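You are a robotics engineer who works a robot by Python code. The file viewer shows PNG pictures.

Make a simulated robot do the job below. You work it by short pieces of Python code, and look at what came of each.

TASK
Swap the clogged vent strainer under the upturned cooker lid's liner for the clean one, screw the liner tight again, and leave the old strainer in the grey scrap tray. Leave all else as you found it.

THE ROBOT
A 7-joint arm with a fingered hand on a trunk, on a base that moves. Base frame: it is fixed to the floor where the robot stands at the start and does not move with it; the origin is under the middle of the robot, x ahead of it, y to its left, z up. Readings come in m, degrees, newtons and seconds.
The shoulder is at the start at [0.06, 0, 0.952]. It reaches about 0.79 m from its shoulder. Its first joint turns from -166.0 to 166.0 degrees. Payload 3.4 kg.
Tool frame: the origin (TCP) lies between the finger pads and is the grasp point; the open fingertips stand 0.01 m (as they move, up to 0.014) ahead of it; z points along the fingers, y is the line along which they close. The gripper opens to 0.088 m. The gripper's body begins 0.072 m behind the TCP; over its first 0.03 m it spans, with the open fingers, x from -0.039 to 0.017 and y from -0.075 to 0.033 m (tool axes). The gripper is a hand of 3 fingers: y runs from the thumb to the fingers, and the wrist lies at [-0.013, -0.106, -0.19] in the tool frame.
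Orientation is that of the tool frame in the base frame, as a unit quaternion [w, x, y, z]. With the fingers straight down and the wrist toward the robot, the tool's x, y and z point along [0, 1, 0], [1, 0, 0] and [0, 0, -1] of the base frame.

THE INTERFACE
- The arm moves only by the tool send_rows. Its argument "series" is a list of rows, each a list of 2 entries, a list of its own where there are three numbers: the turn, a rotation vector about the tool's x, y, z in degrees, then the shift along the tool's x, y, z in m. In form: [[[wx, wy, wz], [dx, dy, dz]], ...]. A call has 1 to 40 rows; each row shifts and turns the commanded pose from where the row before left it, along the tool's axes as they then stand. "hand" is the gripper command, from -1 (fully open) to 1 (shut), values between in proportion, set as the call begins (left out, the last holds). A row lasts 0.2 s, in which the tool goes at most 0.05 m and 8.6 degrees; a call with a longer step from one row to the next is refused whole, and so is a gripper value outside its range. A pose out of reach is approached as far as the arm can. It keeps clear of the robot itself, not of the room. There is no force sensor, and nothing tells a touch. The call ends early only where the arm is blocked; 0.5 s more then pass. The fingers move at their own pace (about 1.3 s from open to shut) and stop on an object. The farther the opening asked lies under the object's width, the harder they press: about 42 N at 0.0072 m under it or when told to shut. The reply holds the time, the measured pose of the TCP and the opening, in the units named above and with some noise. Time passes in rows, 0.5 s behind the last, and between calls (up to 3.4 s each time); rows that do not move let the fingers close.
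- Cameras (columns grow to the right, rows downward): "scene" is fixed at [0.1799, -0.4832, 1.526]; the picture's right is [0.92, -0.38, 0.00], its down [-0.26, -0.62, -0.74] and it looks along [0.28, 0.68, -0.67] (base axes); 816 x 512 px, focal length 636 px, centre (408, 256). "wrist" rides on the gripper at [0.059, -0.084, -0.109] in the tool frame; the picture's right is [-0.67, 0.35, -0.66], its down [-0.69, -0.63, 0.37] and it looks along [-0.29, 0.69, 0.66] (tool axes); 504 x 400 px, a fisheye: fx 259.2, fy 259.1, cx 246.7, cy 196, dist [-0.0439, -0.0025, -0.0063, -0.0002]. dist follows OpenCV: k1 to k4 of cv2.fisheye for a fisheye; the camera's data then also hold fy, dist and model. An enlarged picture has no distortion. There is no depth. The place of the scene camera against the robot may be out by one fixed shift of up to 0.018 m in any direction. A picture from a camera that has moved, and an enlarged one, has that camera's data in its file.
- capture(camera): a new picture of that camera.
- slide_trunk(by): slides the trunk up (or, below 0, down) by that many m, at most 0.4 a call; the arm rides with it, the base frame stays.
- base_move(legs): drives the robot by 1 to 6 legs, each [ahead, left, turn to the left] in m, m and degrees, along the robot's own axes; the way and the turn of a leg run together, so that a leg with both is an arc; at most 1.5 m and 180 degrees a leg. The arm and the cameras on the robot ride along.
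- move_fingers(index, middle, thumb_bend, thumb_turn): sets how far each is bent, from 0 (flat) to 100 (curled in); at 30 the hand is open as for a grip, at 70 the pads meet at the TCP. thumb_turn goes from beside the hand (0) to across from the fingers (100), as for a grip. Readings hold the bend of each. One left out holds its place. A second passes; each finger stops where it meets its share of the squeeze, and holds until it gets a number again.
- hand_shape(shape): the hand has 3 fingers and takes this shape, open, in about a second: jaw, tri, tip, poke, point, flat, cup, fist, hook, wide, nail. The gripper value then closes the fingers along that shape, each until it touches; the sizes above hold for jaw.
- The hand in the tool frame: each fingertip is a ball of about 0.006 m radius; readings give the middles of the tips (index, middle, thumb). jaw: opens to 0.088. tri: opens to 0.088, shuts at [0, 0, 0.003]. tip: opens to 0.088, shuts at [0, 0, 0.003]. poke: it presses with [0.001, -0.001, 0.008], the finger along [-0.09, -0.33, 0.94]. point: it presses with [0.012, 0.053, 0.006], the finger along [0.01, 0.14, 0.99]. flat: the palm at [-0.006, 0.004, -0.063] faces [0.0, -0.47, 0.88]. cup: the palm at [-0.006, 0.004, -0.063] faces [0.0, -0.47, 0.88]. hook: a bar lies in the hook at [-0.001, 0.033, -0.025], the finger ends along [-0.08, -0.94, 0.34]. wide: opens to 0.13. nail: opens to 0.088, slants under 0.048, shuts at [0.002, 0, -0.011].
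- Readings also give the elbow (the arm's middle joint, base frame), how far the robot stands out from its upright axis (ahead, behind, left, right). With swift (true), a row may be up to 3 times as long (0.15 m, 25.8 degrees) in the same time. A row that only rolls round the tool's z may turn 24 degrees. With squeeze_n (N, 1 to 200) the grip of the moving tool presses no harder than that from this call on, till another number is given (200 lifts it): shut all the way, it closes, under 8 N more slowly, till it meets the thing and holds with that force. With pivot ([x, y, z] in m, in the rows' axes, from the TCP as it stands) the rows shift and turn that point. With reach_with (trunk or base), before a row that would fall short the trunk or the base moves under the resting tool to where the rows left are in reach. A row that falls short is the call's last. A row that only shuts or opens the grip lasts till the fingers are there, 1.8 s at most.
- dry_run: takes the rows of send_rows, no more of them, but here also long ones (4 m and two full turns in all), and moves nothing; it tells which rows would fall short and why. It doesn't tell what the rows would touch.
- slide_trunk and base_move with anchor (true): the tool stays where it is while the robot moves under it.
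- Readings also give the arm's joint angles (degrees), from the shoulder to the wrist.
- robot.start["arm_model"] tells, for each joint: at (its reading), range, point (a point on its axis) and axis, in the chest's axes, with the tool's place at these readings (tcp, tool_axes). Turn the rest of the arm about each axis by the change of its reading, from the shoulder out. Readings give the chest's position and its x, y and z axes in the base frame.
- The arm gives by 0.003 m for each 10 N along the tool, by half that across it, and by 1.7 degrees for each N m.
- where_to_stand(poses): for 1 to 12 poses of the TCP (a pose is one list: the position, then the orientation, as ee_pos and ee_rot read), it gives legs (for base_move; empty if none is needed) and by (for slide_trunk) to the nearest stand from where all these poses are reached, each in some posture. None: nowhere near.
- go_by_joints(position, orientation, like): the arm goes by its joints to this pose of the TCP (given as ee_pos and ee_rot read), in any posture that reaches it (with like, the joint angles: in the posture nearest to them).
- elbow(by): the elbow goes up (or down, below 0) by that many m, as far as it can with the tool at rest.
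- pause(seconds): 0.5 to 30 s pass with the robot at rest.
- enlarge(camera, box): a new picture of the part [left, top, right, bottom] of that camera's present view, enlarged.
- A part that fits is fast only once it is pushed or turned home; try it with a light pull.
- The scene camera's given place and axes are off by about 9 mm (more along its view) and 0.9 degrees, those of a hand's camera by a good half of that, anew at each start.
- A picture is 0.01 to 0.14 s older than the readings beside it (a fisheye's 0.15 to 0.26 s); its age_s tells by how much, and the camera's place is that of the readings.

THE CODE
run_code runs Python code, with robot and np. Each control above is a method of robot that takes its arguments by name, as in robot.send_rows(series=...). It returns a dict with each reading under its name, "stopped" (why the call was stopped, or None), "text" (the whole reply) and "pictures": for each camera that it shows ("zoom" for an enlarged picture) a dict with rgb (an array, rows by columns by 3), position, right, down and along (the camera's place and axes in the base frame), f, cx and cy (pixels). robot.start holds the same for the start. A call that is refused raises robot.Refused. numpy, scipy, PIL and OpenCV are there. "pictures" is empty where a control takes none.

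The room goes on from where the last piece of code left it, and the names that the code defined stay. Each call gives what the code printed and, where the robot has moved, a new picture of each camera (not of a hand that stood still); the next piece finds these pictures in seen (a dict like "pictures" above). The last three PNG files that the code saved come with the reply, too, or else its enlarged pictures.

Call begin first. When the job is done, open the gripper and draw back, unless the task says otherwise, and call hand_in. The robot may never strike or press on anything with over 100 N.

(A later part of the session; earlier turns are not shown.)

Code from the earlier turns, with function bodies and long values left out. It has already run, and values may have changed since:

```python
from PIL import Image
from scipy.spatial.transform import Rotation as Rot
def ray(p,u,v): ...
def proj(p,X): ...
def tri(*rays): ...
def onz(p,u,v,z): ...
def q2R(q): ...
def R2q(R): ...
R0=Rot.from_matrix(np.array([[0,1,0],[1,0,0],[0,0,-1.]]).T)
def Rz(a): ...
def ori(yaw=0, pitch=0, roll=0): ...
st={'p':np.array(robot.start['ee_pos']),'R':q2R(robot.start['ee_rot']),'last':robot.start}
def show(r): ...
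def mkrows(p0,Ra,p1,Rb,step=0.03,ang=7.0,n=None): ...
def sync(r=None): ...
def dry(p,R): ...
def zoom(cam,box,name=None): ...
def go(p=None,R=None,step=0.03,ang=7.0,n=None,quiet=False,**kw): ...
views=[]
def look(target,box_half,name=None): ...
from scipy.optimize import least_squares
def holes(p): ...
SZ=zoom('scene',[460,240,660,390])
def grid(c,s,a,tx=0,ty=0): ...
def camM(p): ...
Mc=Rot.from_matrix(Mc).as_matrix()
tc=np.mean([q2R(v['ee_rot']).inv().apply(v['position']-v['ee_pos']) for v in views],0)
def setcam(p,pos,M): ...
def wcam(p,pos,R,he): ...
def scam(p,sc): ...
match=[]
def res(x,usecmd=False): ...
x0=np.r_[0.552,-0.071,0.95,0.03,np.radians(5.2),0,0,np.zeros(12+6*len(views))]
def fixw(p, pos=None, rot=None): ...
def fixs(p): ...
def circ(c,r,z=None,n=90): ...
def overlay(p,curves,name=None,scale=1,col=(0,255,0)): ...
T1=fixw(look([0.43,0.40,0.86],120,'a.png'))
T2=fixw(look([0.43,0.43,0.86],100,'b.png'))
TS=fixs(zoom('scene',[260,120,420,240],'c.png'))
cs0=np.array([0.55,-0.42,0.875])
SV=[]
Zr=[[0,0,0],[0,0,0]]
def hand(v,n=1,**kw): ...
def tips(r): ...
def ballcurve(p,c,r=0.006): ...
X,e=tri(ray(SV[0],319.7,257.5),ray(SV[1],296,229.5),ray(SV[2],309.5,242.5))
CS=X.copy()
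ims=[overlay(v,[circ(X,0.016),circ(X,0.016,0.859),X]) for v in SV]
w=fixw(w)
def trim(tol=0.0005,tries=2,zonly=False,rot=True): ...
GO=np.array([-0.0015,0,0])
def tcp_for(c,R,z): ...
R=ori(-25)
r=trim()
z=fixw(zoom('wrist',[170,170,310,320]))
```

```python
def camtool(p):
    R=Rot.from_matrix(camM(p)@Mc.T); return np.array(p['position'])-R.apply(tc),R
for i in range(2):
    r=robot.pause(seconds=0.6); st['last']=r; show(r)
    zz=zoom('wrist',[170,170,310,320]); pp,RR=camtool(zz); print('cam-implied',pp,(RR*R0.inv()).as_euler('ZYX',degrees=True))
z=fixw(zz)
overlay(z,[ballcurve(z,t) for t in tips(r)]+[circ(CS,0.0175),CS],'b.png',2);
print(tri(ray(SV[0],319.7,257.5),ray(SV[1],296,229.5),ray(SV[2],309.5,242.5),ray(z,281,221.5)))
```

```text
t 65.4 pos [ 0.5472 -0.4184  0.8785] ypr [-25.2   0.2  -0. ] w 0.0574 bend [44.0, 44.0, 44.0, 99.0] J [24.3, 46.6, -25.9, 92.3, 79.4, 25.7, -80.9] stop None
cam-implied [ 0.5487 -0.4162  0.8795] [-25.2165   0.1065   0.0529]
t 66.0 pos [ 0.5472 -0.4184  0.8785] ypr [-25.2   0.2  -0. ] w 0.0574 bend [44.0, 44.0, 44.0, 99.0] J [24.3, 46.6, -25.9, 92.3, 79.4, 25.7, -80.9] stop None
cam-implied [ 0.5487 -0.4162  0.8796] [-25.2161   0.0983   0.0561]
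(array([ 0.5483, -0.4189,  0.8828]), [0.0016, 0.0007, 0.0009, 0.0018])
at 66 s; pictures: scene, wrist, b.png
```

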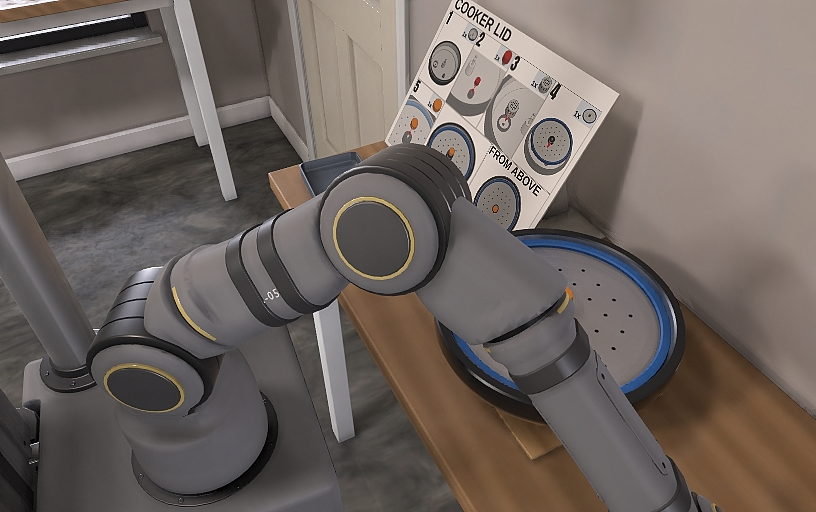

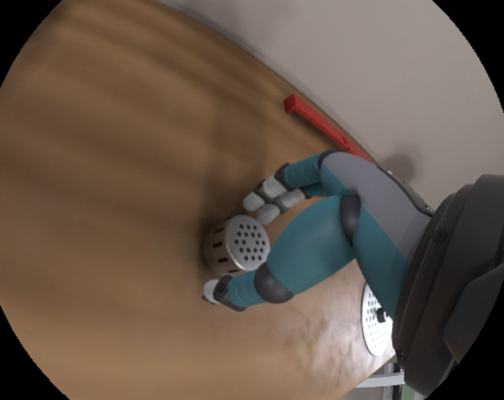

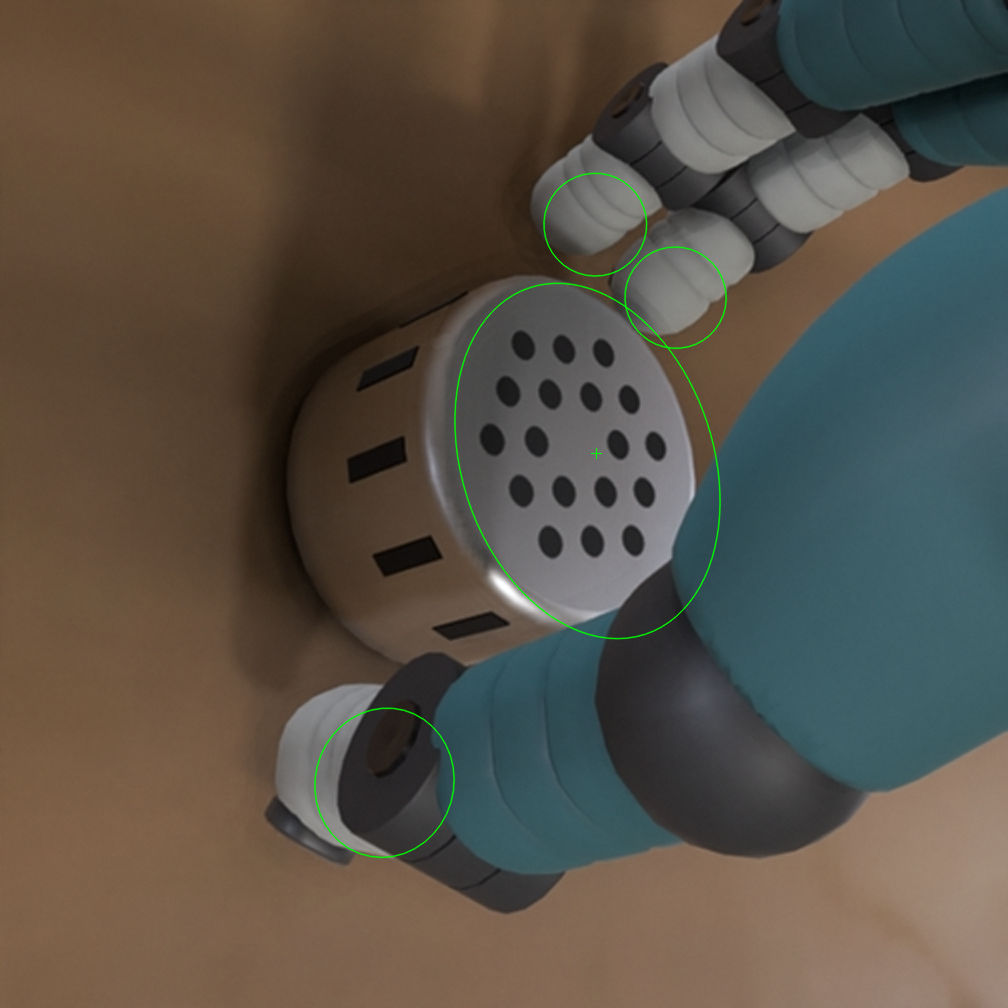

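```python
for v in views:
    pp,RR=camtool(v); print((pp-v['ee_pos'])*1000,np.degrees((RR*q2R(v['ee_rot']).inv()).as_rotvec()).round(2),'cmd-ee',(v['cmd'][0]-v['ee_pos'])*1000, 'full',(camtool(v['full'])[0]-v['ee_pos'])*1000)
def res2(x,mode):
    g=grid(x[:3],x[3],x[4],x[5],x[6]); he=x[7:13]; sc=x[13:19]; out=[]
    for i,v in enumerate(views):
        e=x[19+6*i:25+6*i]
        a=camtool(v); b=(v['ee_pos'],q2R(v['ee_rot']))
        pos,R={'cam':a,'ee':b,'avg':((a[0]+b[0])/2,Rot.concatenate([a[1],b[1]]).mean())}[mode]
        c=wcam(v,pos+e[:3],Rot.from_rotvec(e[3:])*R,he)
        out.append(((proj(c,g[match[i][1]])-match[i][0])/0.5).ravel()); out.append(e[:3]/0.0008); out.append(e[3:]/0.003)
    out.append(((proj(scam(SZ,sc),g[match[-1][1]])-match[-1][0])/0.5).ravel())
    out+= [he[:3]/0.004,he[3:]/0.006,sc[:3]/0.012,sc[3:]/0.01]
    return np.concatenate(out)
for mode in('cam','ee','avg'):
    s=least_squares(res2,x0,args=(mode,),x_scale=0.001)
    x=s.x;print(mode,s.cost,x[:4],np.degrees(x[4:7]),'he',x[7:10],np.degrees(x[10:13]))
    print(np.c_[x[19:].reshape(-1,6)[:,:3]*1000,np.degrees(x[19:].reshape(-1,6)[:,3:])].round(2))
for v in SV: print((camtool(v['full'])[0]-v['ee_pos'])*1000)
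```

```text
[ 1.2838 -0.2934 -0.3228] [ 0.08 -0.   -0.2 ] cmd-ee [-1.5  0.9  2.2] full [ 1.2838 -0.2934 -0.3228]
[ 0.8211 -0.1442  0.2469] [ 0.03 -0.08  0.11] cmd-ee [-0.7268 -1.6182  1.6   ] full [ 0.8211 -0.1442  0.2469]
[0.5152 0.5912 1.5286] [-0.19  0.01  0.12] cmd-ee [-1.4999  3.0213  2.8   ] full [0.5152 0.5912 1.5286]
[-1.0937 -0.2393  0.583 ] [0.04 0.03 0.25] cmd-ee [-3.7958  0.2463  1.2117] full [-1.0937 -0.2393  0.583 ]
[-0.2461 -1.6292 -0.822 ] [-0.05  0.04 -0.09] cmd-ee [-1.8     0.953  -0.0318] full [-0.2461 -1.6292 -0.822 ]
[-0.6443  0.2737  0.6665] [-0.07 -0.08 -0.15] cmd-ee [-2.6995  0.7674  1.3221] full [-0.6443  0.2737  0.6665]
[-0.1304  0.7928 -0.6367] [-0.02 -0.07 -0.09] cmd-ee [-1.5996  2.4729  0.3   ] full [-0.1304  0.7928 -0.6367]
cam 18.283865262405655 [ 0.5523 -0.0695  0.9579  0.0298] [ 5.1774  0.0151 -0.0768] he [ 0.0038 -0.0039 -0.0053] [-0.2668 -0.2539  0.1848]
[[-0.5   0.19  0.05 -0.05 -0.04  0.07]
 [ 0.04 -0.4   0.19  0.   -0.   -0.04]
 [-0.55 -0.27 -0.35 -0.02 -0.05 -0.08]
 [ 0.75 -0.42  0.01 -0.01 -0.05 -0.05]
 [ 0.16  0.51  0.71  0.01 -0.01  0.02]
 [ 0.1   0.29 -0.18  0.05 -0.03  0.05]
 [-0.08  0.13 -0.46  0.01  0.04 -0.04]]
ee 18.766419998059284 [ 0.552  -0.0689  0.953   0.0301] [5.1749 0.0611 0.0158] he [ 0.0043 -0.005  -0.0035] [-0.1845 -0.2237  0.1828]
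[[ 0.2  -0.08 -0.44  0.   -0.04 -0.13]
 [-0.01 -0.06  0.3  -0.   -0.01  0.07]
 [-0.08  0.01  0.48 -0.05 -0.07  0.02]
 [ 0.26 -0.06  0.23  0.05 -0.02  0.2 ]
 [-0.33  0.03 -0.2  -0.04  0.08 -0.05]
 [-0.   -0.35  0.35 -0.04 -0.06 -0.1 ]
 [-0.11  0.55 -0.75  0.05  0.03 -0.11]]
avg 16.604773889435457 [ 0.5521 -0.0692  0.9555  0.03  ] [ 5.1762  0.0379 -0.0305] he [ 0.0041 -0.0044 -0.0044] [-0.2257 -0.2389  0.1838]
[[-0.15  0.06 -0.19 -0.02 -0.04 -0.03]
 [ 0.01 -0.23  0.25 -0.   -0.01  0.02]
 [-0.31 -0.13  0.06 -0.03 -0.06 -0.03]
 [ 0.5  -0.24  0.12  0.02 -0.04  0.08]
 [-0.08  0.27  0.26 -0.01  0.03 -0.01]
 [ 0.05 -0.03  0.09  0.   -0.05 -0.02]
 [-0.09  0.34 -0.61  0.03  0.04 -0.08]]
[-2.0026 -1.0967  0.6009]
[1.0472 0.6042 0.617 ]
[ 1.097  -0.8813  0.4557]
at 66 s; pictures: none, as the robot has not moved
```

```python
xa=s.x.copy();HE=xa[7:13].copy();SC=xa[13:19].copy();C=xa[:3].copy()
def avgpose(z,ee_pos,ee_rot):
    a=camtool(z); return (a[0]+np.array(ee_pos))/2,Rot.concatenate([a[1],q2R(ee_rot)]).mean()
def snap(box=None,target=None,half=40,wait=0.6,name=None):
    r=robot.pause(seconds=wait); st['last']=r
    w=robot.capture(camera='wrist')['pictures']['wrist']
    pos,R=avgpose(w,r['ee_pos'],r['ee_rot'])
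    wf=wcam(w,pos,R,HE)
    if box is None:
        c=proj(wf,target); c=np.clip(c,half,[504-half,400-half]); box=[c[0]-half,c[1]-half,c[0]+half,c[1]+half]
    z=wcam(zoom('wrist',box),pos,R,HE); z['tp']=pos;z['tR']=R;z['r']=r;z['full']=wf
    z['tips']=R.apply(np.array(r['fingertips']))+pos
    if name: Image.fromarray(z['rgb']).save(name)
    return z
def refit(v):   # old view with the mean pose
    pos,R=avgpose(v['full'],v['ee_pos'],v['ee_rot']); return wcam(v,pos,R,HE)
def tool(z,X): return z['tR'].inv().apply(np.array(X)-z['tp'])
SV2=[refit(v) for v in SV]
z=snap([170,170,310,320])
X,e=tri(ray(SV2[0],319.7,257.5),ray(SV2[1],296,229.5),ray(SV2[2],309.5,242.5),ray(z,289,221.5));print(X,e,tool(z,X))
CS=X
overlay(z,[ballcurve(z,t) for t in z['tips']]+[circ(CS,0.0175,CS[2]-0.002),circ(CS,0.0175,0.861),CS],'b.png',2);
cv=[refit(v) for v in views]; cs=fixs(SZ)
print(tri(ray(cv[0],355,238),ray(cv[1],336,236),ray(cv[2],363,254),ray(cv[4],388,275),ray(cv[5],290,230),ray(cv[6],367,193),ray(cs,407,185)))
T1=refit(T1);T2=refit(T2);TS=fixs(TS)
print('corner',tri(ray(T1,219,303),ray(T2,183,253),ray(TS,105,229)))
```

```text
[ 0.5479 -0.4192  0.8846] [0.0003, 0.0003, 0.0004, 0.0005] [-0.0017  0.0008 -0.0056]
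(array([ 0.552 , -0.0681,  0.9872]), [0.0009, 0.0006, 0.0013, 0.0009, 0.0007, 0.0004, 0.0014])
corner (array([0.3109, 0.504 , 0.8581]), [0.0008, 0.0019, 0.0011])
at 67 s; pictures: scene, wrist, b.png
```

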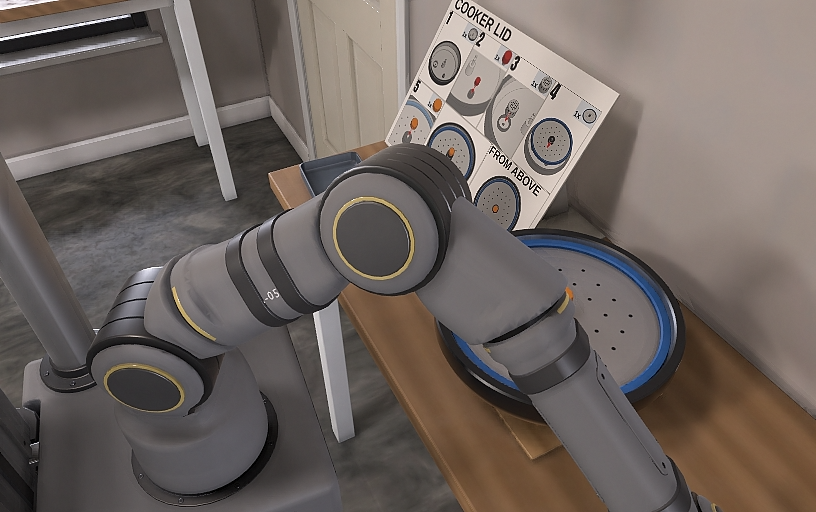

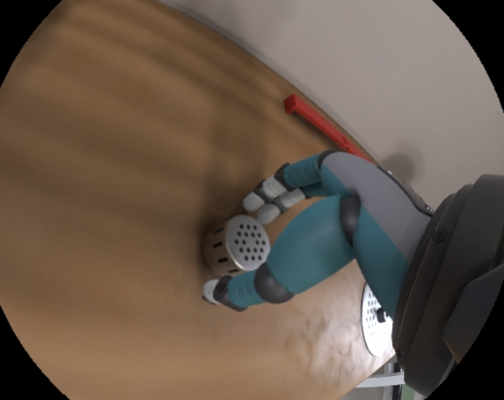

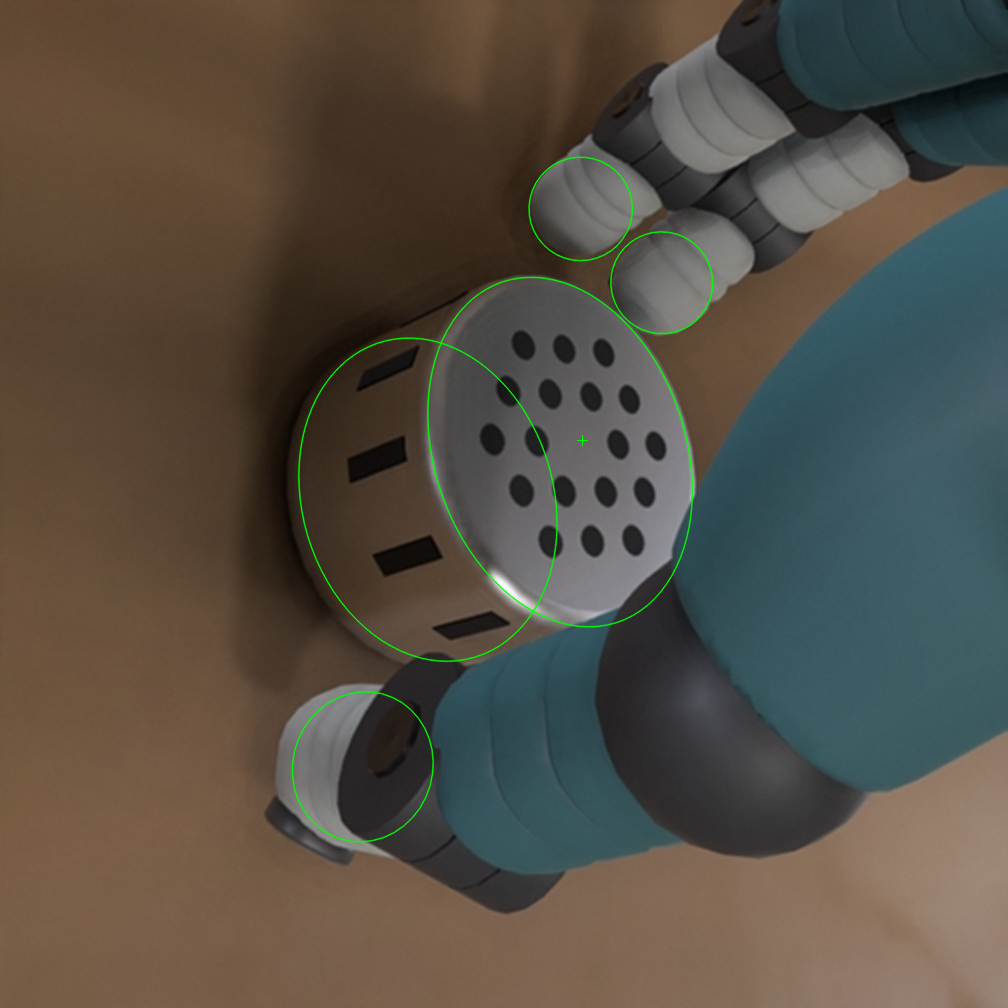

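```python
hand(1,n=2,squeeze_n=12)
za=snap([170,170,310,320])
p=st['p']+[0,0,0.04]; go(p,step=0.012)
zb=snap([170,170,310,320]); print(zb['r']['fingertips'],zb['r']['gripper_width'])
Image.fromarray(np.hstack([za['rgb'],zb['rgb']])).save('a.png')
```

```text
hand 1 w 0.0276 bend [58.0, 58.0, 55.0, 100.0] tips [[0.0062, 0.0188, 0.0028], [-0.0093, 0.0184, 0.0043], [0.0004, -0.0236, 0.0028]] pos [0.5472, -0.4184, 0.8786] None
t 70.7 pos [ 0.5463 -0.4153  0.9198] ypr [-25.2   0.2  -0. ] w 0.0274 bend [58.0, 59.0, 55.0, 100.0] J [20.8, 41.9, -30.4, 92.9, 71.6, 28.9, -72.3] stop None
   err [-0.0011  0.0019  0.0008] [ 0.04  0.16 -0.16]
[[0.0052, 0.0179, 0.0039], [-0.0082, 0.0192, 0.0026], [0.0004, -0.0236, 0.0028]] 0.0274
at 71 s; pictures: scene, wrist, a.png
```

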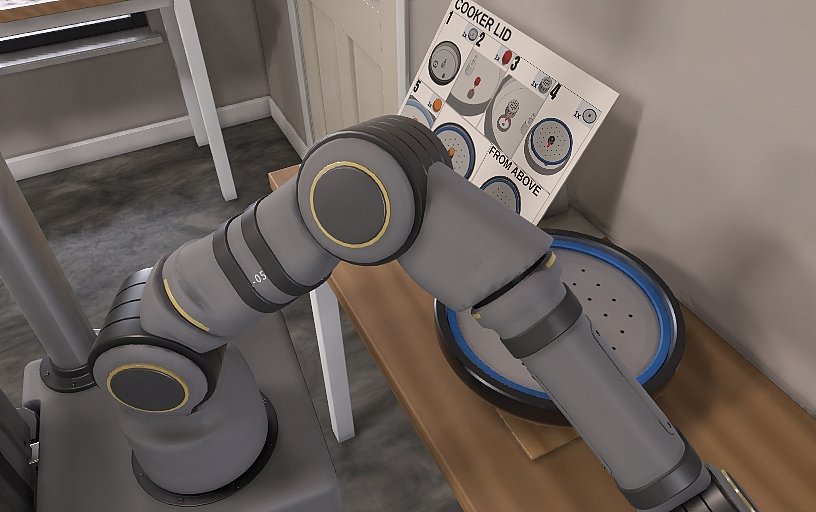

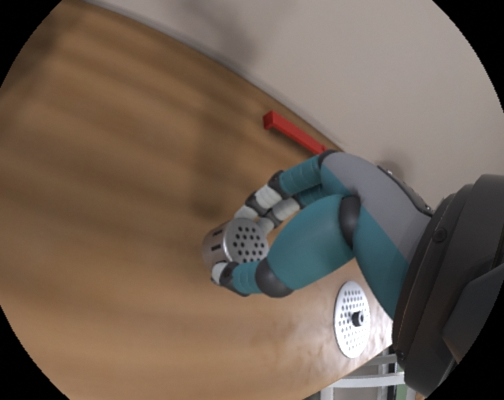

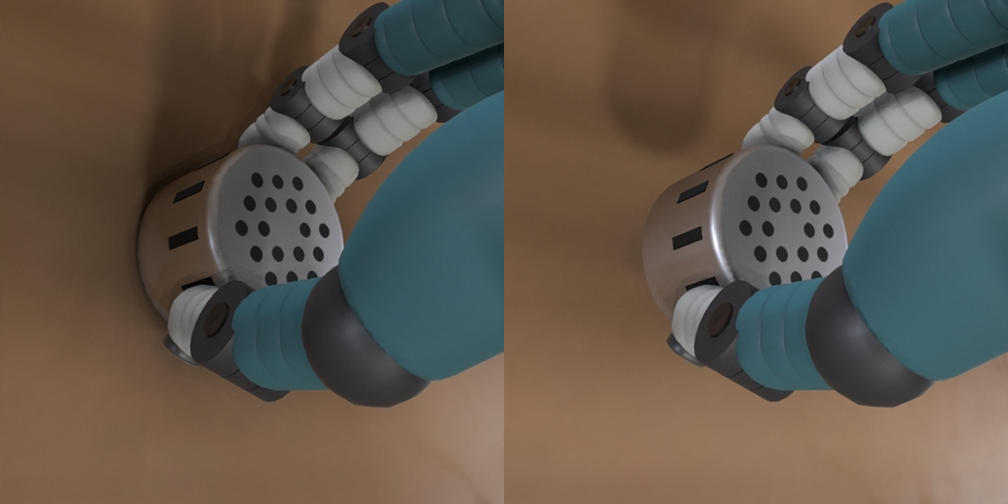

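```python
def meas(wait=0.5):
    r=robot.pause(seconds=wait); st['last']=r
    w=robot.capture(camera='wrist')['pictures']['wrist']
    return avgpose(w,r['ee_pos'],r['ee_rot'])
def trim(tol=0.0008,tries=1,gain=0.75):
    for i in range(tries+1):
        pos,R=meas(); e=st['p']-pos; er=(R.inv()*st['R']).as_rotvec(degrees=True)
        if i==tries or (np.linalg.norm(e)<tol and np.linalg.norm(er)<0.35): break
        if np.linalg.norm(er)<0.35: er*=0
        st['last']=robot.send_rows(series=[[(er*gain).tolist(),st['R'].inv().apply(e*gain).tolist()]])
    print('at',pos,'err mm',(-e*1000).round(1),'rot',er.round(2),'J',st['last']['joint angles'],'w',st['last']['gripper_width'])
    return pos,R
go(st['p']*[1,1,0]+[0,0,1.08],quiet=True)
go([0.45,-0.1,1.09],ori(0),quiet=True)
go([0.445,0.19,1.06],ori(20),quiet=True)
go([0.445,0.19,0.895],ori(20),step=0.02,quiet=True); trim()
z=snap([150,150,330,330],name='a.png')
```

```text
at [0.4461 0.1901 0.8949] err mm [ 1.1  0.1 -0.1] rot [ 0.13 -0.08 -0.06] J [-27.4, 20.7, 17.2, 129.6, -105.0, 19.4, 121.5] w 0.0
at 84 s; pictures: scene, wrist, a.png
```

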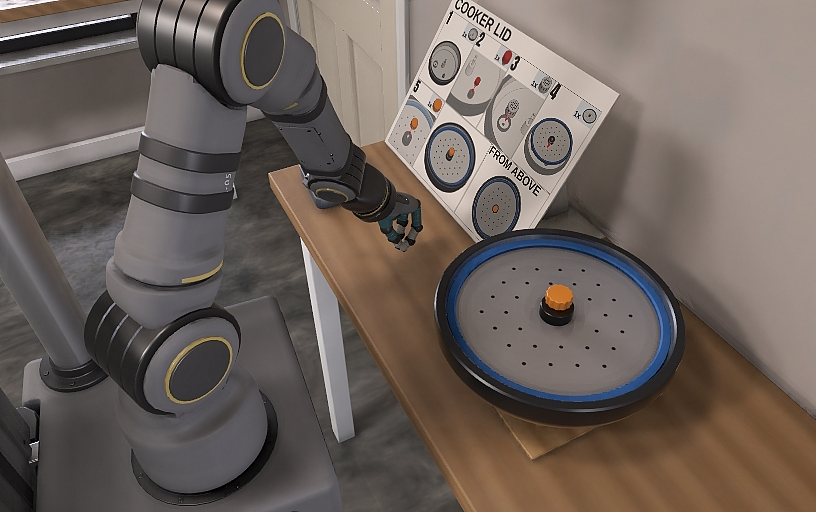

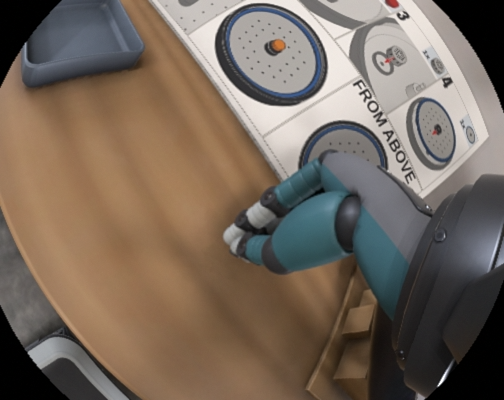

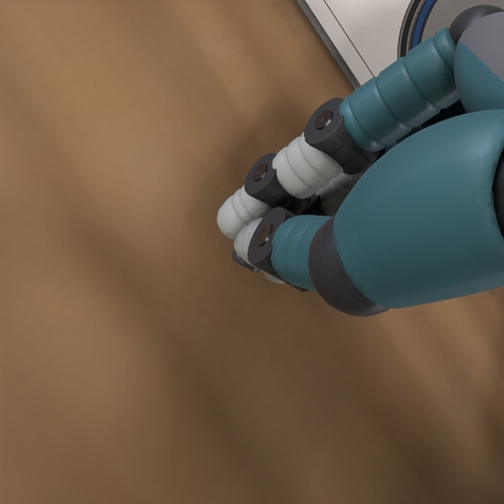

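```python
print(st['last']['text'])
go([0.42,0.15,1.10],ori(15),quiet=True)
hand(-1)
go([0.40,-0.25,1.15],ori(-10),quiet=True)
z=snap([0,0,400,400],name='a.png')
```

```text
time_s: 84.3
ee_pos: [0.4459, 0.1897, 0.8949]
ee_rot: [0.0, 0.574, 0.819, 0.001]
gripper_width: 0.0
shape: jaw
bend: [71.0, 72.0, 71.0, 100.0]
fingertips: [[0.0065, 0.0015, 0.0031], [-0.0097, 0.0004, 0.0023], [-0.0009, -0.0006, 0.0012]]
joint angles: [-27.4, 20.7, 17.2, 129.6, -105.0, 19.4, 121.5]
elbow: [0.2337, -0.0093, 1.3325]
trunk travel left (down, up): [-0.575, 0.015]
robot x, y, heading: [0.0674, -0.0734, -0.1]
stands out: [0.416, 0.279, 0.302, 0.279]
chest position: [0.068, -0.0725, 1.1009]
chest axes: [[1.0, -0.0018, 0.0004], [0.0018, 1.0, -0.0009], [-0.0004, 0.0009, 1.0]]
hand -1 w 0.0875 bend [30.0, 30.0, 30.0, 97.0] tips [[0.0051, 0.0491, 0.0013], [-0.0097, 0.05, 0.0033], [-0.0007, -0.0504, 0.0014]] pos [0.4209, 0.1474, 1.1014] None
at 92 s; pictures: scene, wrist, a.png
```

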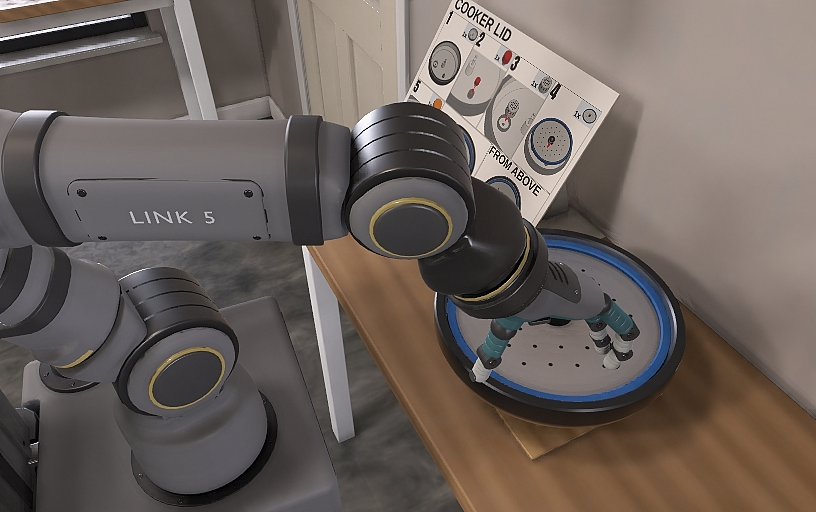

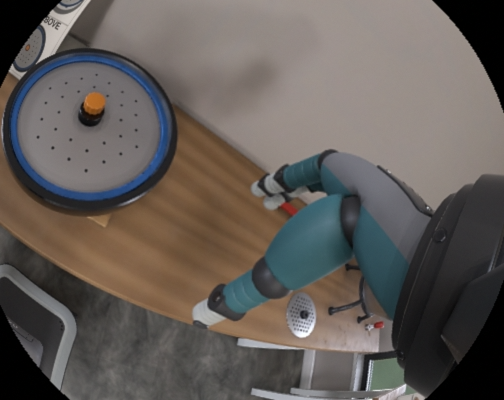

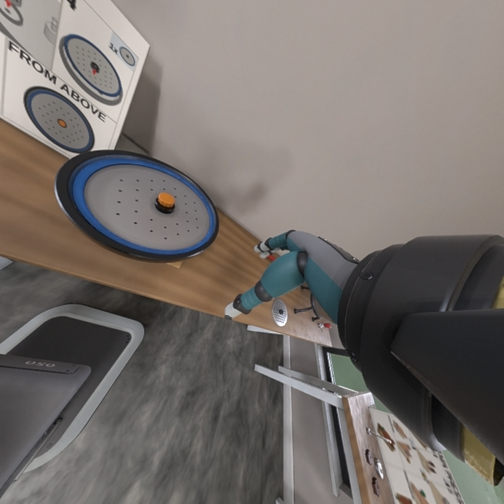

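```python
go([0.42,-0.45,1.15],ori(-50),quiet=True)
z=snap([0,20,300,320],name='a.png')
```

```text
at 95 s; pictures: scene, wrist, a.png
```

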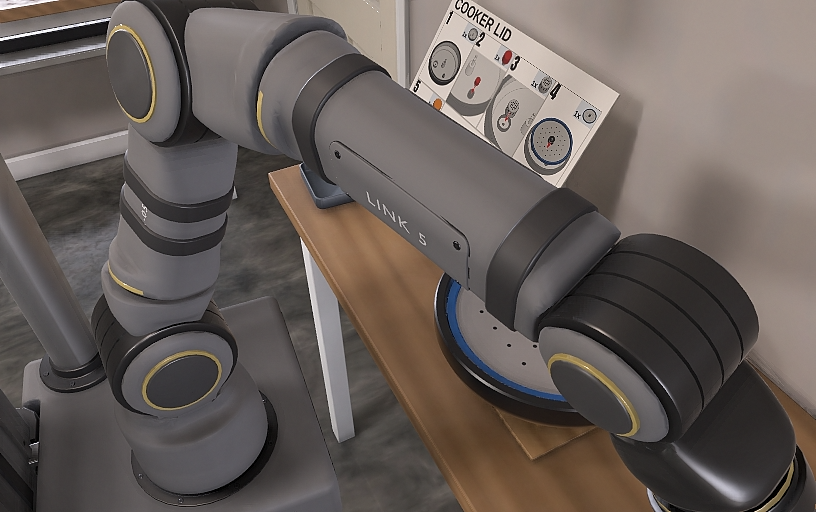

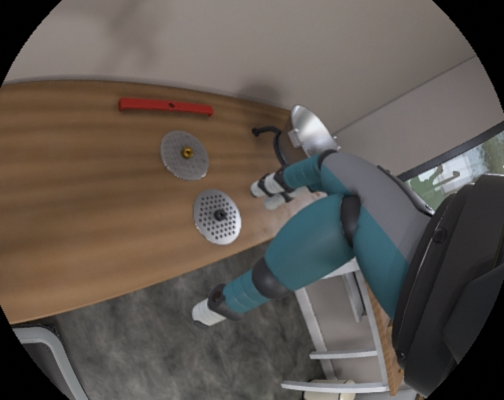

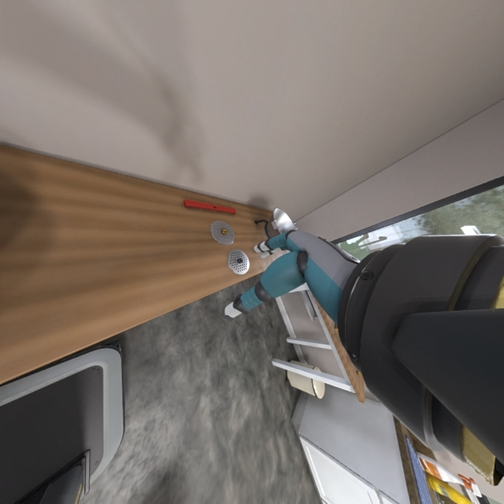

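```python
import os; print(sorted(os.listdir('.'))[-30:])
go([0.33,-0.25,1.15],ori(20),quiet=True)
za=snap([0,60,300,360],name='a.png')
go([0.33,0.05,1.15],ori(40),quiet=True)
zb=snap([0,60,300,360],name='b.png')
Image.fromarray(np.hstack([za['full']['rgb'],zb['full']['rgb']])).resize((1512,600),Image.LANCZOS).save('c.png')
```

```text
['.link', '.mark', '.new', '.shown', 'a.png', 'b.png', 'c.png', 'd.png', 'now.json', 'pics', 'printed.txt']
at 104 s; pictures: scene, wrist, a.png, b.png, c.png
```

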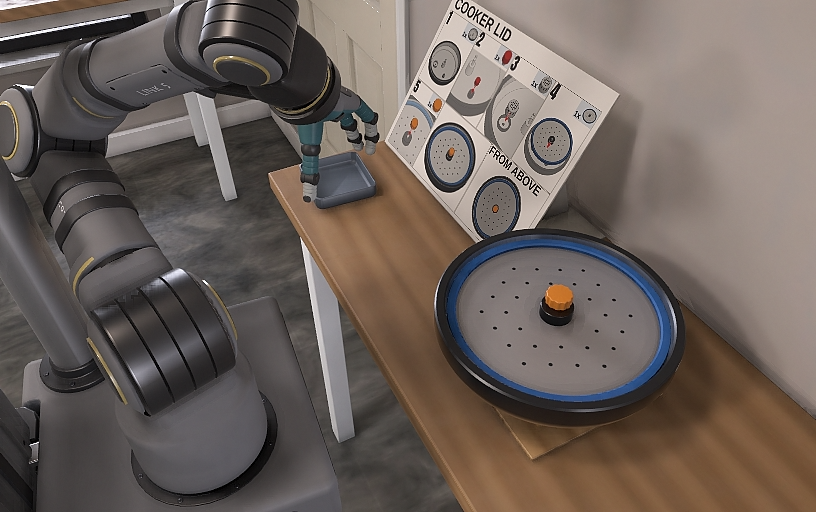

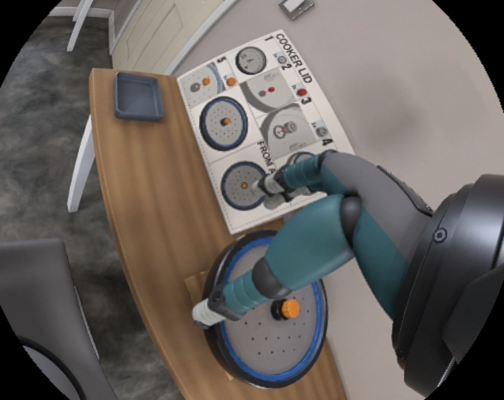

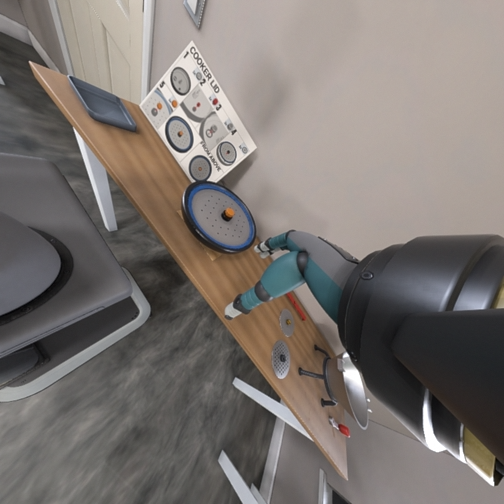

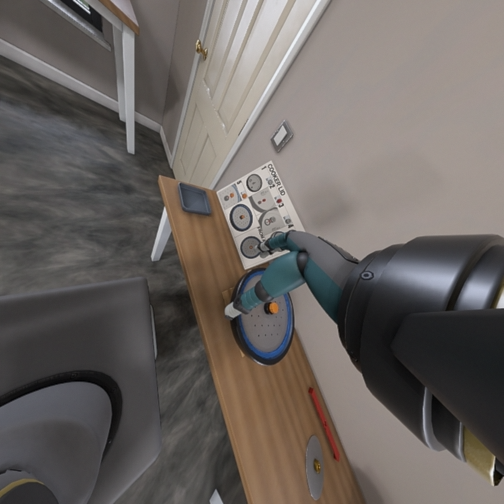

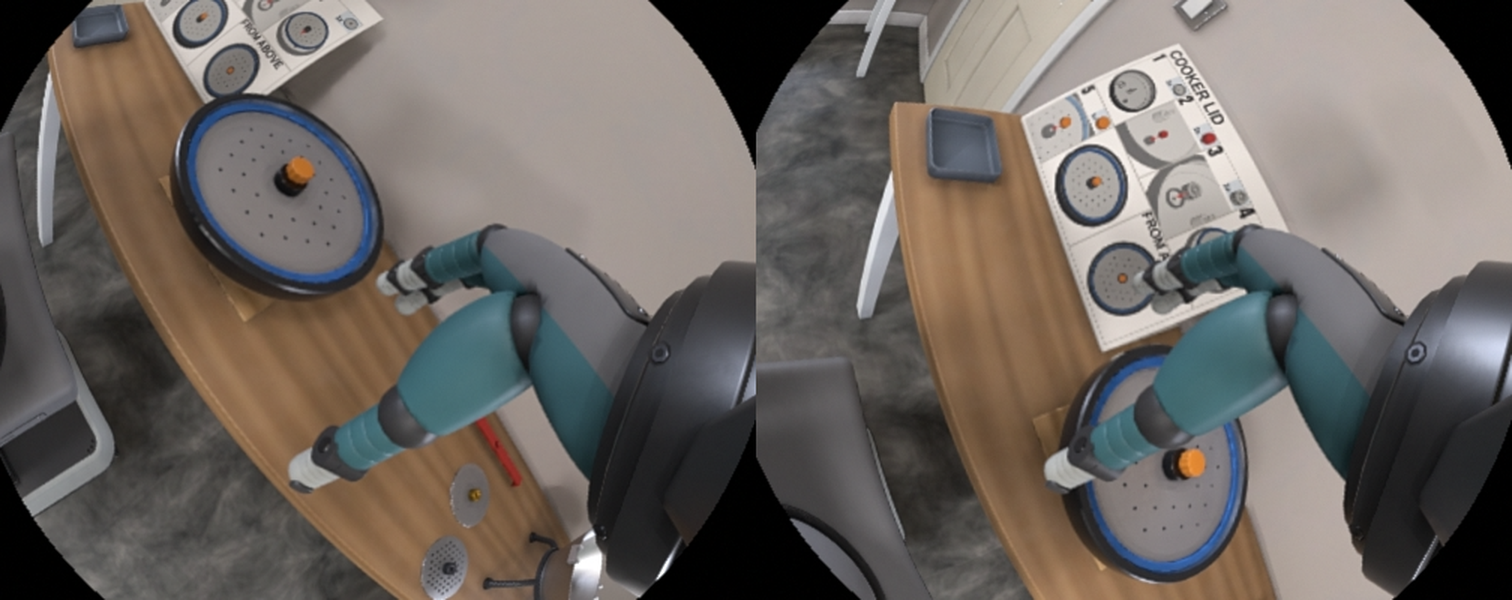

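```python
fs=sorted(os.listdir('pics')); print(len(fs)); print(fs[-90:])
```

```text
210
['093_zoom.json', '093_zoom.png', '096_wrist.json', '096_wrist.png', '097_zoom.json', '097_zoom.png', '100_wrist.json', '100_wrist.png', '101_zoom.json', '101_zoom.png', '103_zoom.json', '103_zoom.png', '104_scene.json', '104_scene.png', '104_wrist.json', '104_wrist.png', '111_zoom.json', '111_zoom.png', '112_scene.json', '112_scene.png', '112_wrist.json', '112_wrist.png', '114_zoom.json', '114_zoom.png', '116_zoom.json', '116_zoom.png', '117_scene.json', '117_scene.png', '117_wrist.json', '117_wrist.png', '119_wrist.json', '119_wrist.png', '120_zoom.json', '120_zoom.png', '121_scene.json', '121_scene.png', '121_wrist.json', '121_wrist.png', '124_wrist.json', '124_wrist.png', '125_zoom.json', '125_zoom.png', '128_wrist.json', '128_wrist.png', '129_zoom.json', '129_zoom.png', '130_scene.json', '130_scene.png', '130_wrist.json', '130_wrist.png', '136_wrist.json', '136_wrist.png', '139_wrist.json', '139_wrist.png', '141_wrist.json', '141_wrist.png', '142_zoom.json', '142_zoom.png', '143_scene.json', '143_scene.png', '143_wrist.json', '143_wrist.png', '148_wrist.json', '148_wrist.png', '149_zoom.json', '149_zoom.png', '150_scene.json', '150_scene.png', '150_wrist.json', '150_wrist.png', '153_wrist.json', '153_wrist.png', '154_zoom.json', '154_zoom.png', '155_scene.json', '155_scene.png', '155_wrist.json', '155_wrist.png', '158_wrist.json', '158_wrist.png', '159_zoom.json', '159_zoom.png', '162_wrist.json', '162_wrist.png', '163_zoom.json', '163_zoom.png', '164_scene.json', '164_scene.png', '164_wrist.json', '164_wrist.png']
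at 104 s; pictures: none, as the robot has not moved
```

```python
a=Image.open('pics/143_scene.png').crop((340,170,460,270)).resize((720,600),Image.LANCZOS)
b=Image.open('pics/143_wrist.png').resize((756,600),Image.LANCZOS)
Image.fromarray(np.hstack([np.array(a)[...,:3],np.array(b)[...,:3]])).save('a.png')
zoom('scene',[500,160,816,460],'b.png'); zoom('scene',[200,250,520,512],'c.png');
```

```text
at 104 s; pictures: a.png, b.png, c.png
```

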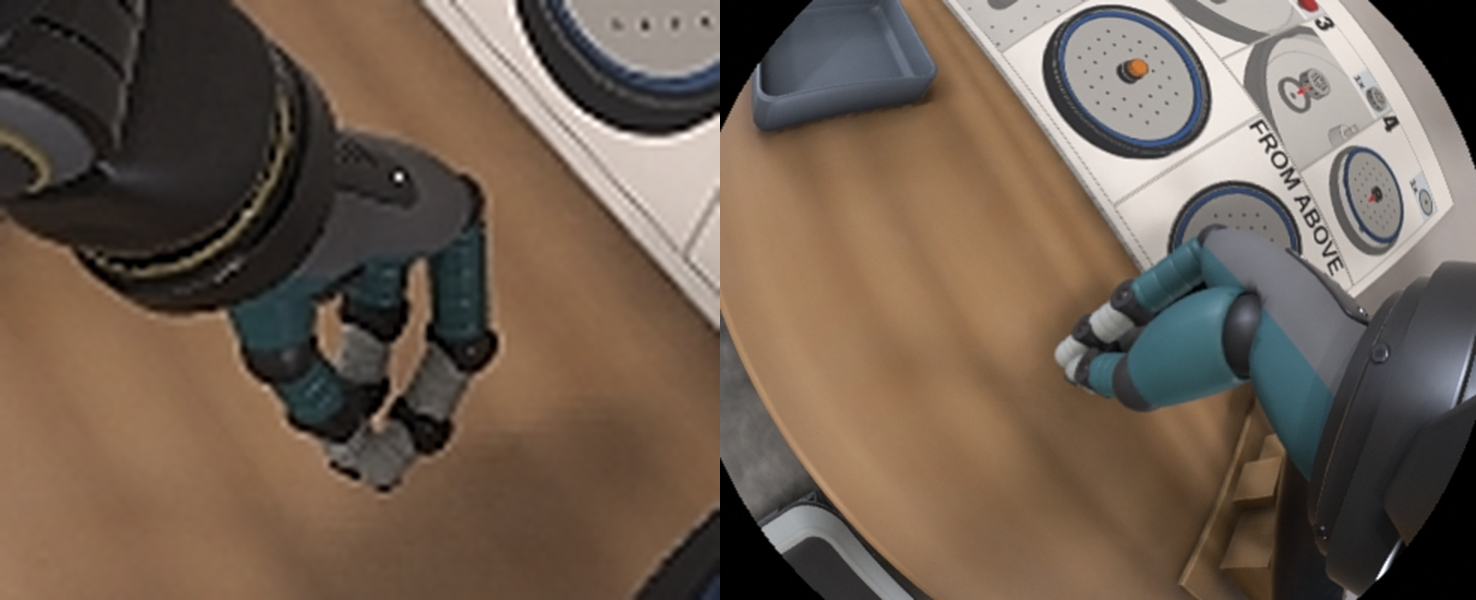

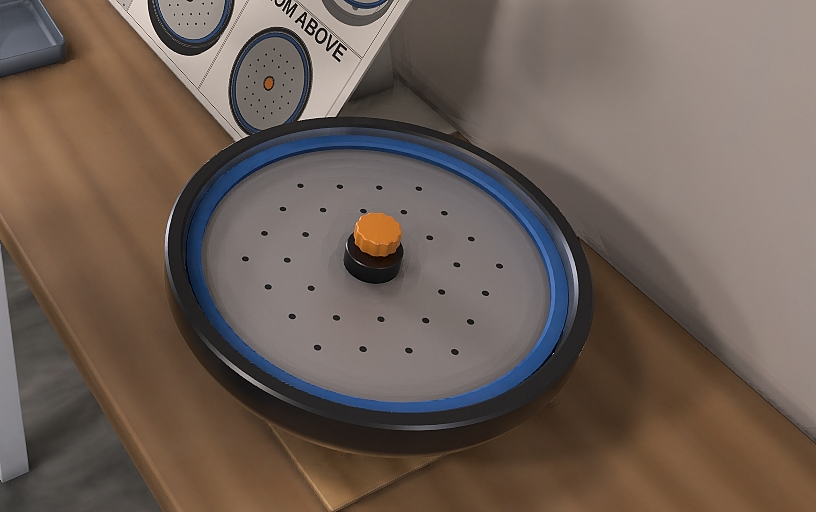

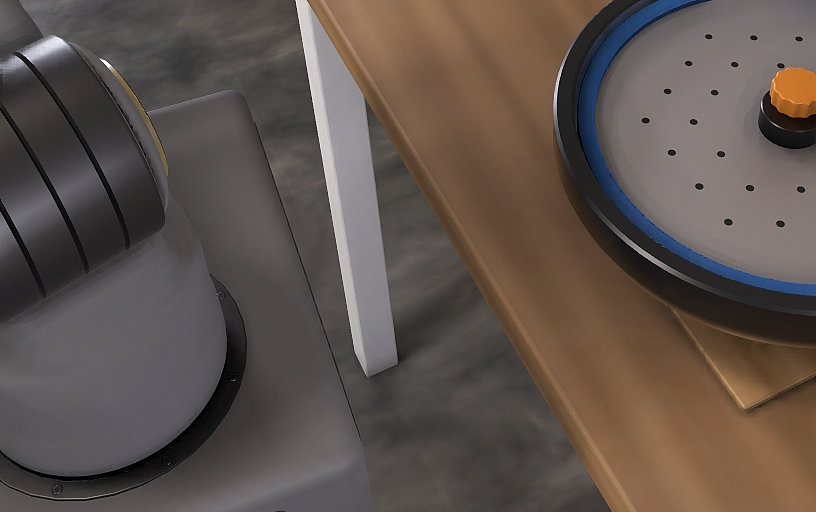

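```python
def tiles(name,boxes,scale=1):
    r=robot.pause(seconds=0.6); st['last']=r
    w=robot.capture(camera='wrist')['pictures']['wrist']; pos,R=avgpose(w,r['ee_pos'],r['ee_rot'])
    zs=[wcam(zoom('wrist',b),pos,R,HE) for b in boxes]
    return wcam(w,pos,R,HE),zs
go([0.45,-0.05,1.12],ori(10),quiet=True)
dry([0.62,-0.18,1.07],ori(10,25))
dry([0.66,-0.25,1.05],ori(30,10))
```

```text
every row is in reach
fingertips at the last pose, as now bent (base frame): [[0.661, -0.168, 1.048], [0.664, -0.181, 1.047], [0.574, -0.188, 1.091]]
would fall short: row 6 (row 6: joint 1 at its end (1 is at the shoulder); short by 0.044 m and 3.0 degrees; another posture of the arm reaches the last pose; with reach_with the robot looks for a place from which the rows are in reach)
fingertips at the last pose, as now bent (base frame): [[0.698, -0.222, 1.04], [0.706, -0.234, 1.039], [0.616, -0.275, 1.058]]
at 106 s; pictures: scene, wrist
```

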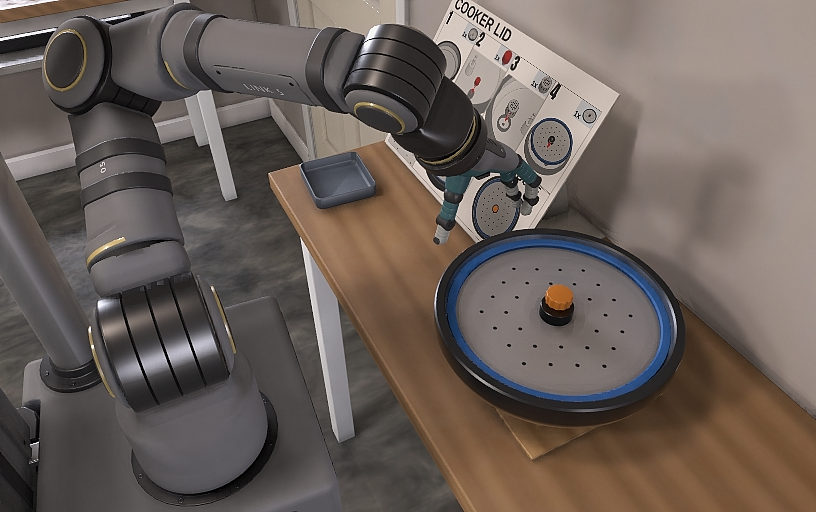

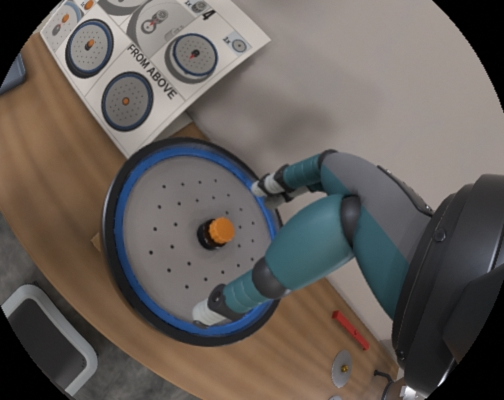

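```python
show(st['last'])
def byj(p,R,like):
    r=robot.go_by_joints(position=[float(a) for a in p],orientation=R2q(R),like=like); st['last']=r
    show(r)
    if r['stopped']: print(r['text']); sync(r); raise RuntimeError
    st['p']=np.array(p,float); st['R']=R
    return r
go([0.44,-0.1,1.17],ori(5),quiet=True); show(st['last'])
```

```text
t 105.9 pos [ 0.4498 -0.0493  1.1197] ypr [10.2  0.1  0.2] w 0.0875 bend [30.0, 30.0, 30.0, 97.0] J [85.0, -59.1, 48.6, 130.8, 72.8, 77.4, -62.5] stop None
t 107.1 pos [ 0.4385 -0.1003  1.1706] ypr [ 4.8 -0.2  0.2] w 0.0875 bend [30.0, 30.0, 30.0, 97.0] J [91.4, -53.4, 41.7, 123.3, 65.4, 82.0, -61.3] stop None
at 107 s; pictures: scene, wrist
```

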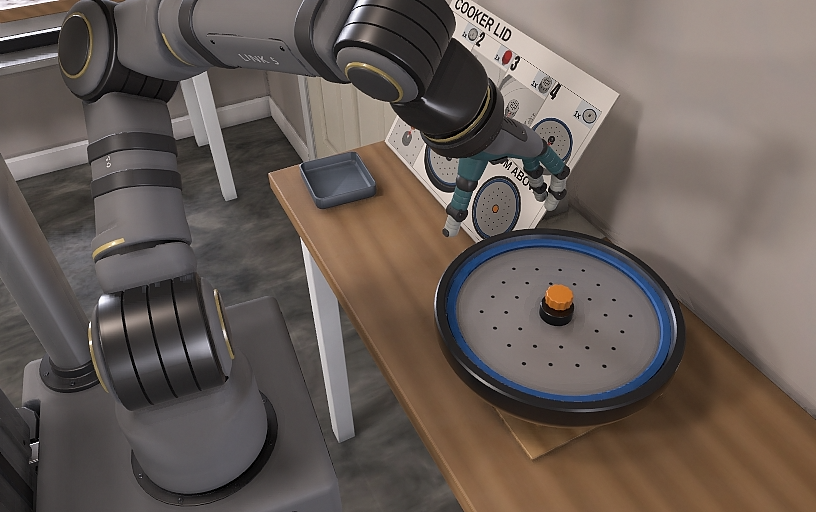

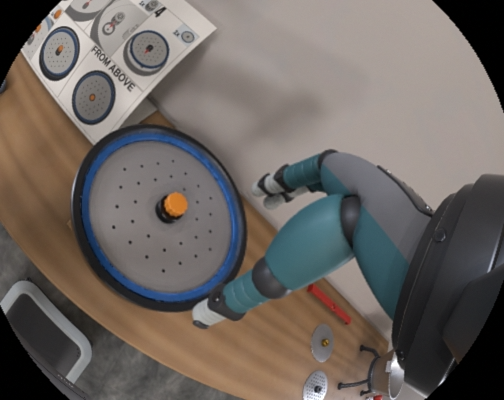

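```python
JN=[10,-15,-5,115,0,45,-5]
byj([0.47,-0.14,1.17],ori(0),JN)
dry([0.68,-0.27,1.03],ori(35,0))
dry([0.64,-0.25,1.05],ori(30,10))
```

```text
t 110.4 pos [ 0.4698 -0.1403  1.1711] ypr [-0.1 -0.2 -0.3] w 0.0875 bend [30.0, 30.0, 30.0, 97.0] J [-1.6, -22.3, -15.1, 117.1, 3.6, 48.4, -15.9] stop None
every row is in reach
fingertips at the last pose, as now bent (base frame): [[0.717, -0.238, 1.028], [0.726, -0.249, 1.027], [0.639, -0.299, 1.029]]
every row is in reach
fingertips at the last pose, as now bent (base frame): [[0.679, -0.222, 1.04], [0.687, -0.234, 1.038], [0.597, -0.275, 1.058]]
at 110 s; pictures: scene, wrist
```

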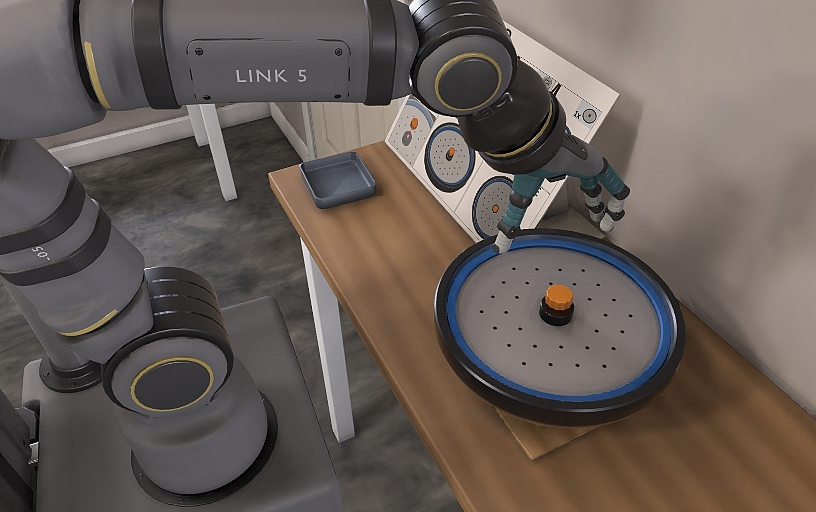

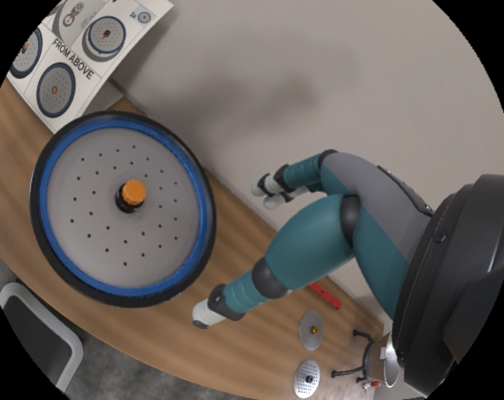

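```python
dry([0.68,-0.10,1.06],ori(-50))
go([0.60,-0.12,1.10],ori(-40),quiet=True)
go([0.68,-0.10,1.06],ori(-50))
z=snap([20,40,260,280],name='a.png')
```

```text
every row is in reach
fingertips at the last pose, as now bent (base frame): [[0.715, -0.134, 1.058], [0.705, -0.144, 1.057], [0.648, -0.062, 1.059]]
t 114.2 pos [ 0.6816 -0.1011  1.0596] ypr [-50.1  -0.1  -0. ] w 0.0875 bend [30.0, 30.0, 30.0, 97.0] J [-3.1, 32.9, 3.6, 73.0, -38.7, 57.5, 72.3] stop None
   err [ 0.0016 -0.0011 -0.0004] [-0.11 -0.04 -0.12]
at 115 s; pictures: scene, wrist, a.png
```

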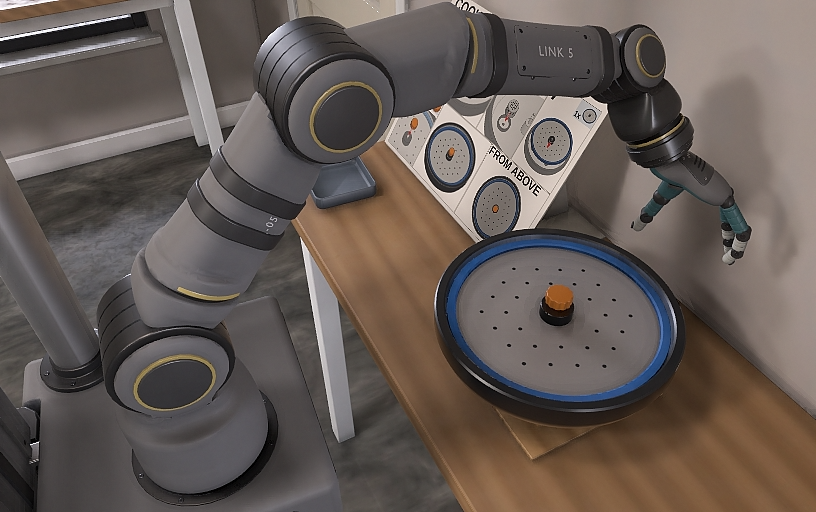

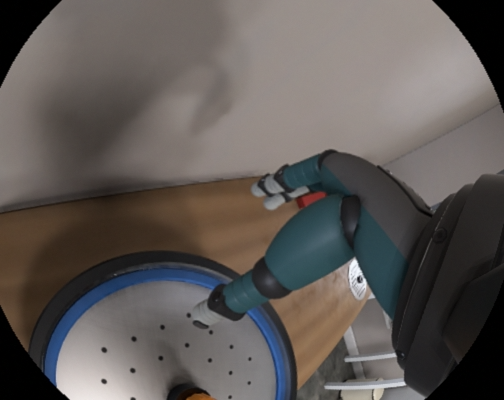

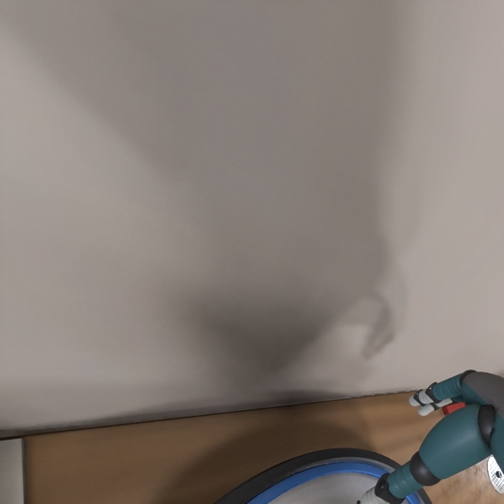

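```python
go([0.58,-0.2,1.10],ori(-10),quiet=True)
go([0.58,-0.36,1.06],ori(25),quiet=True)
dry([0.60,-0.38,0.93],ori(45,-10))
dry([0.58,-0.40,0.92],ori(35,-15))
```

```text
every row is in reach
fingertips at the last pose, as now bent (base frame): [[0.631, -0.342, 0.936], [0.641, -0.351, 0.936], [0.565, -0.415, 0.92]]
every row is in reach
fingertips at the last pose, as now bent (base frame): [[0.616, -0.369, 0.93], [0.625, -0.38, 0.93], [0.54, -0.428, 0.906]]
at 118 s; pictures: scene, wrist
```

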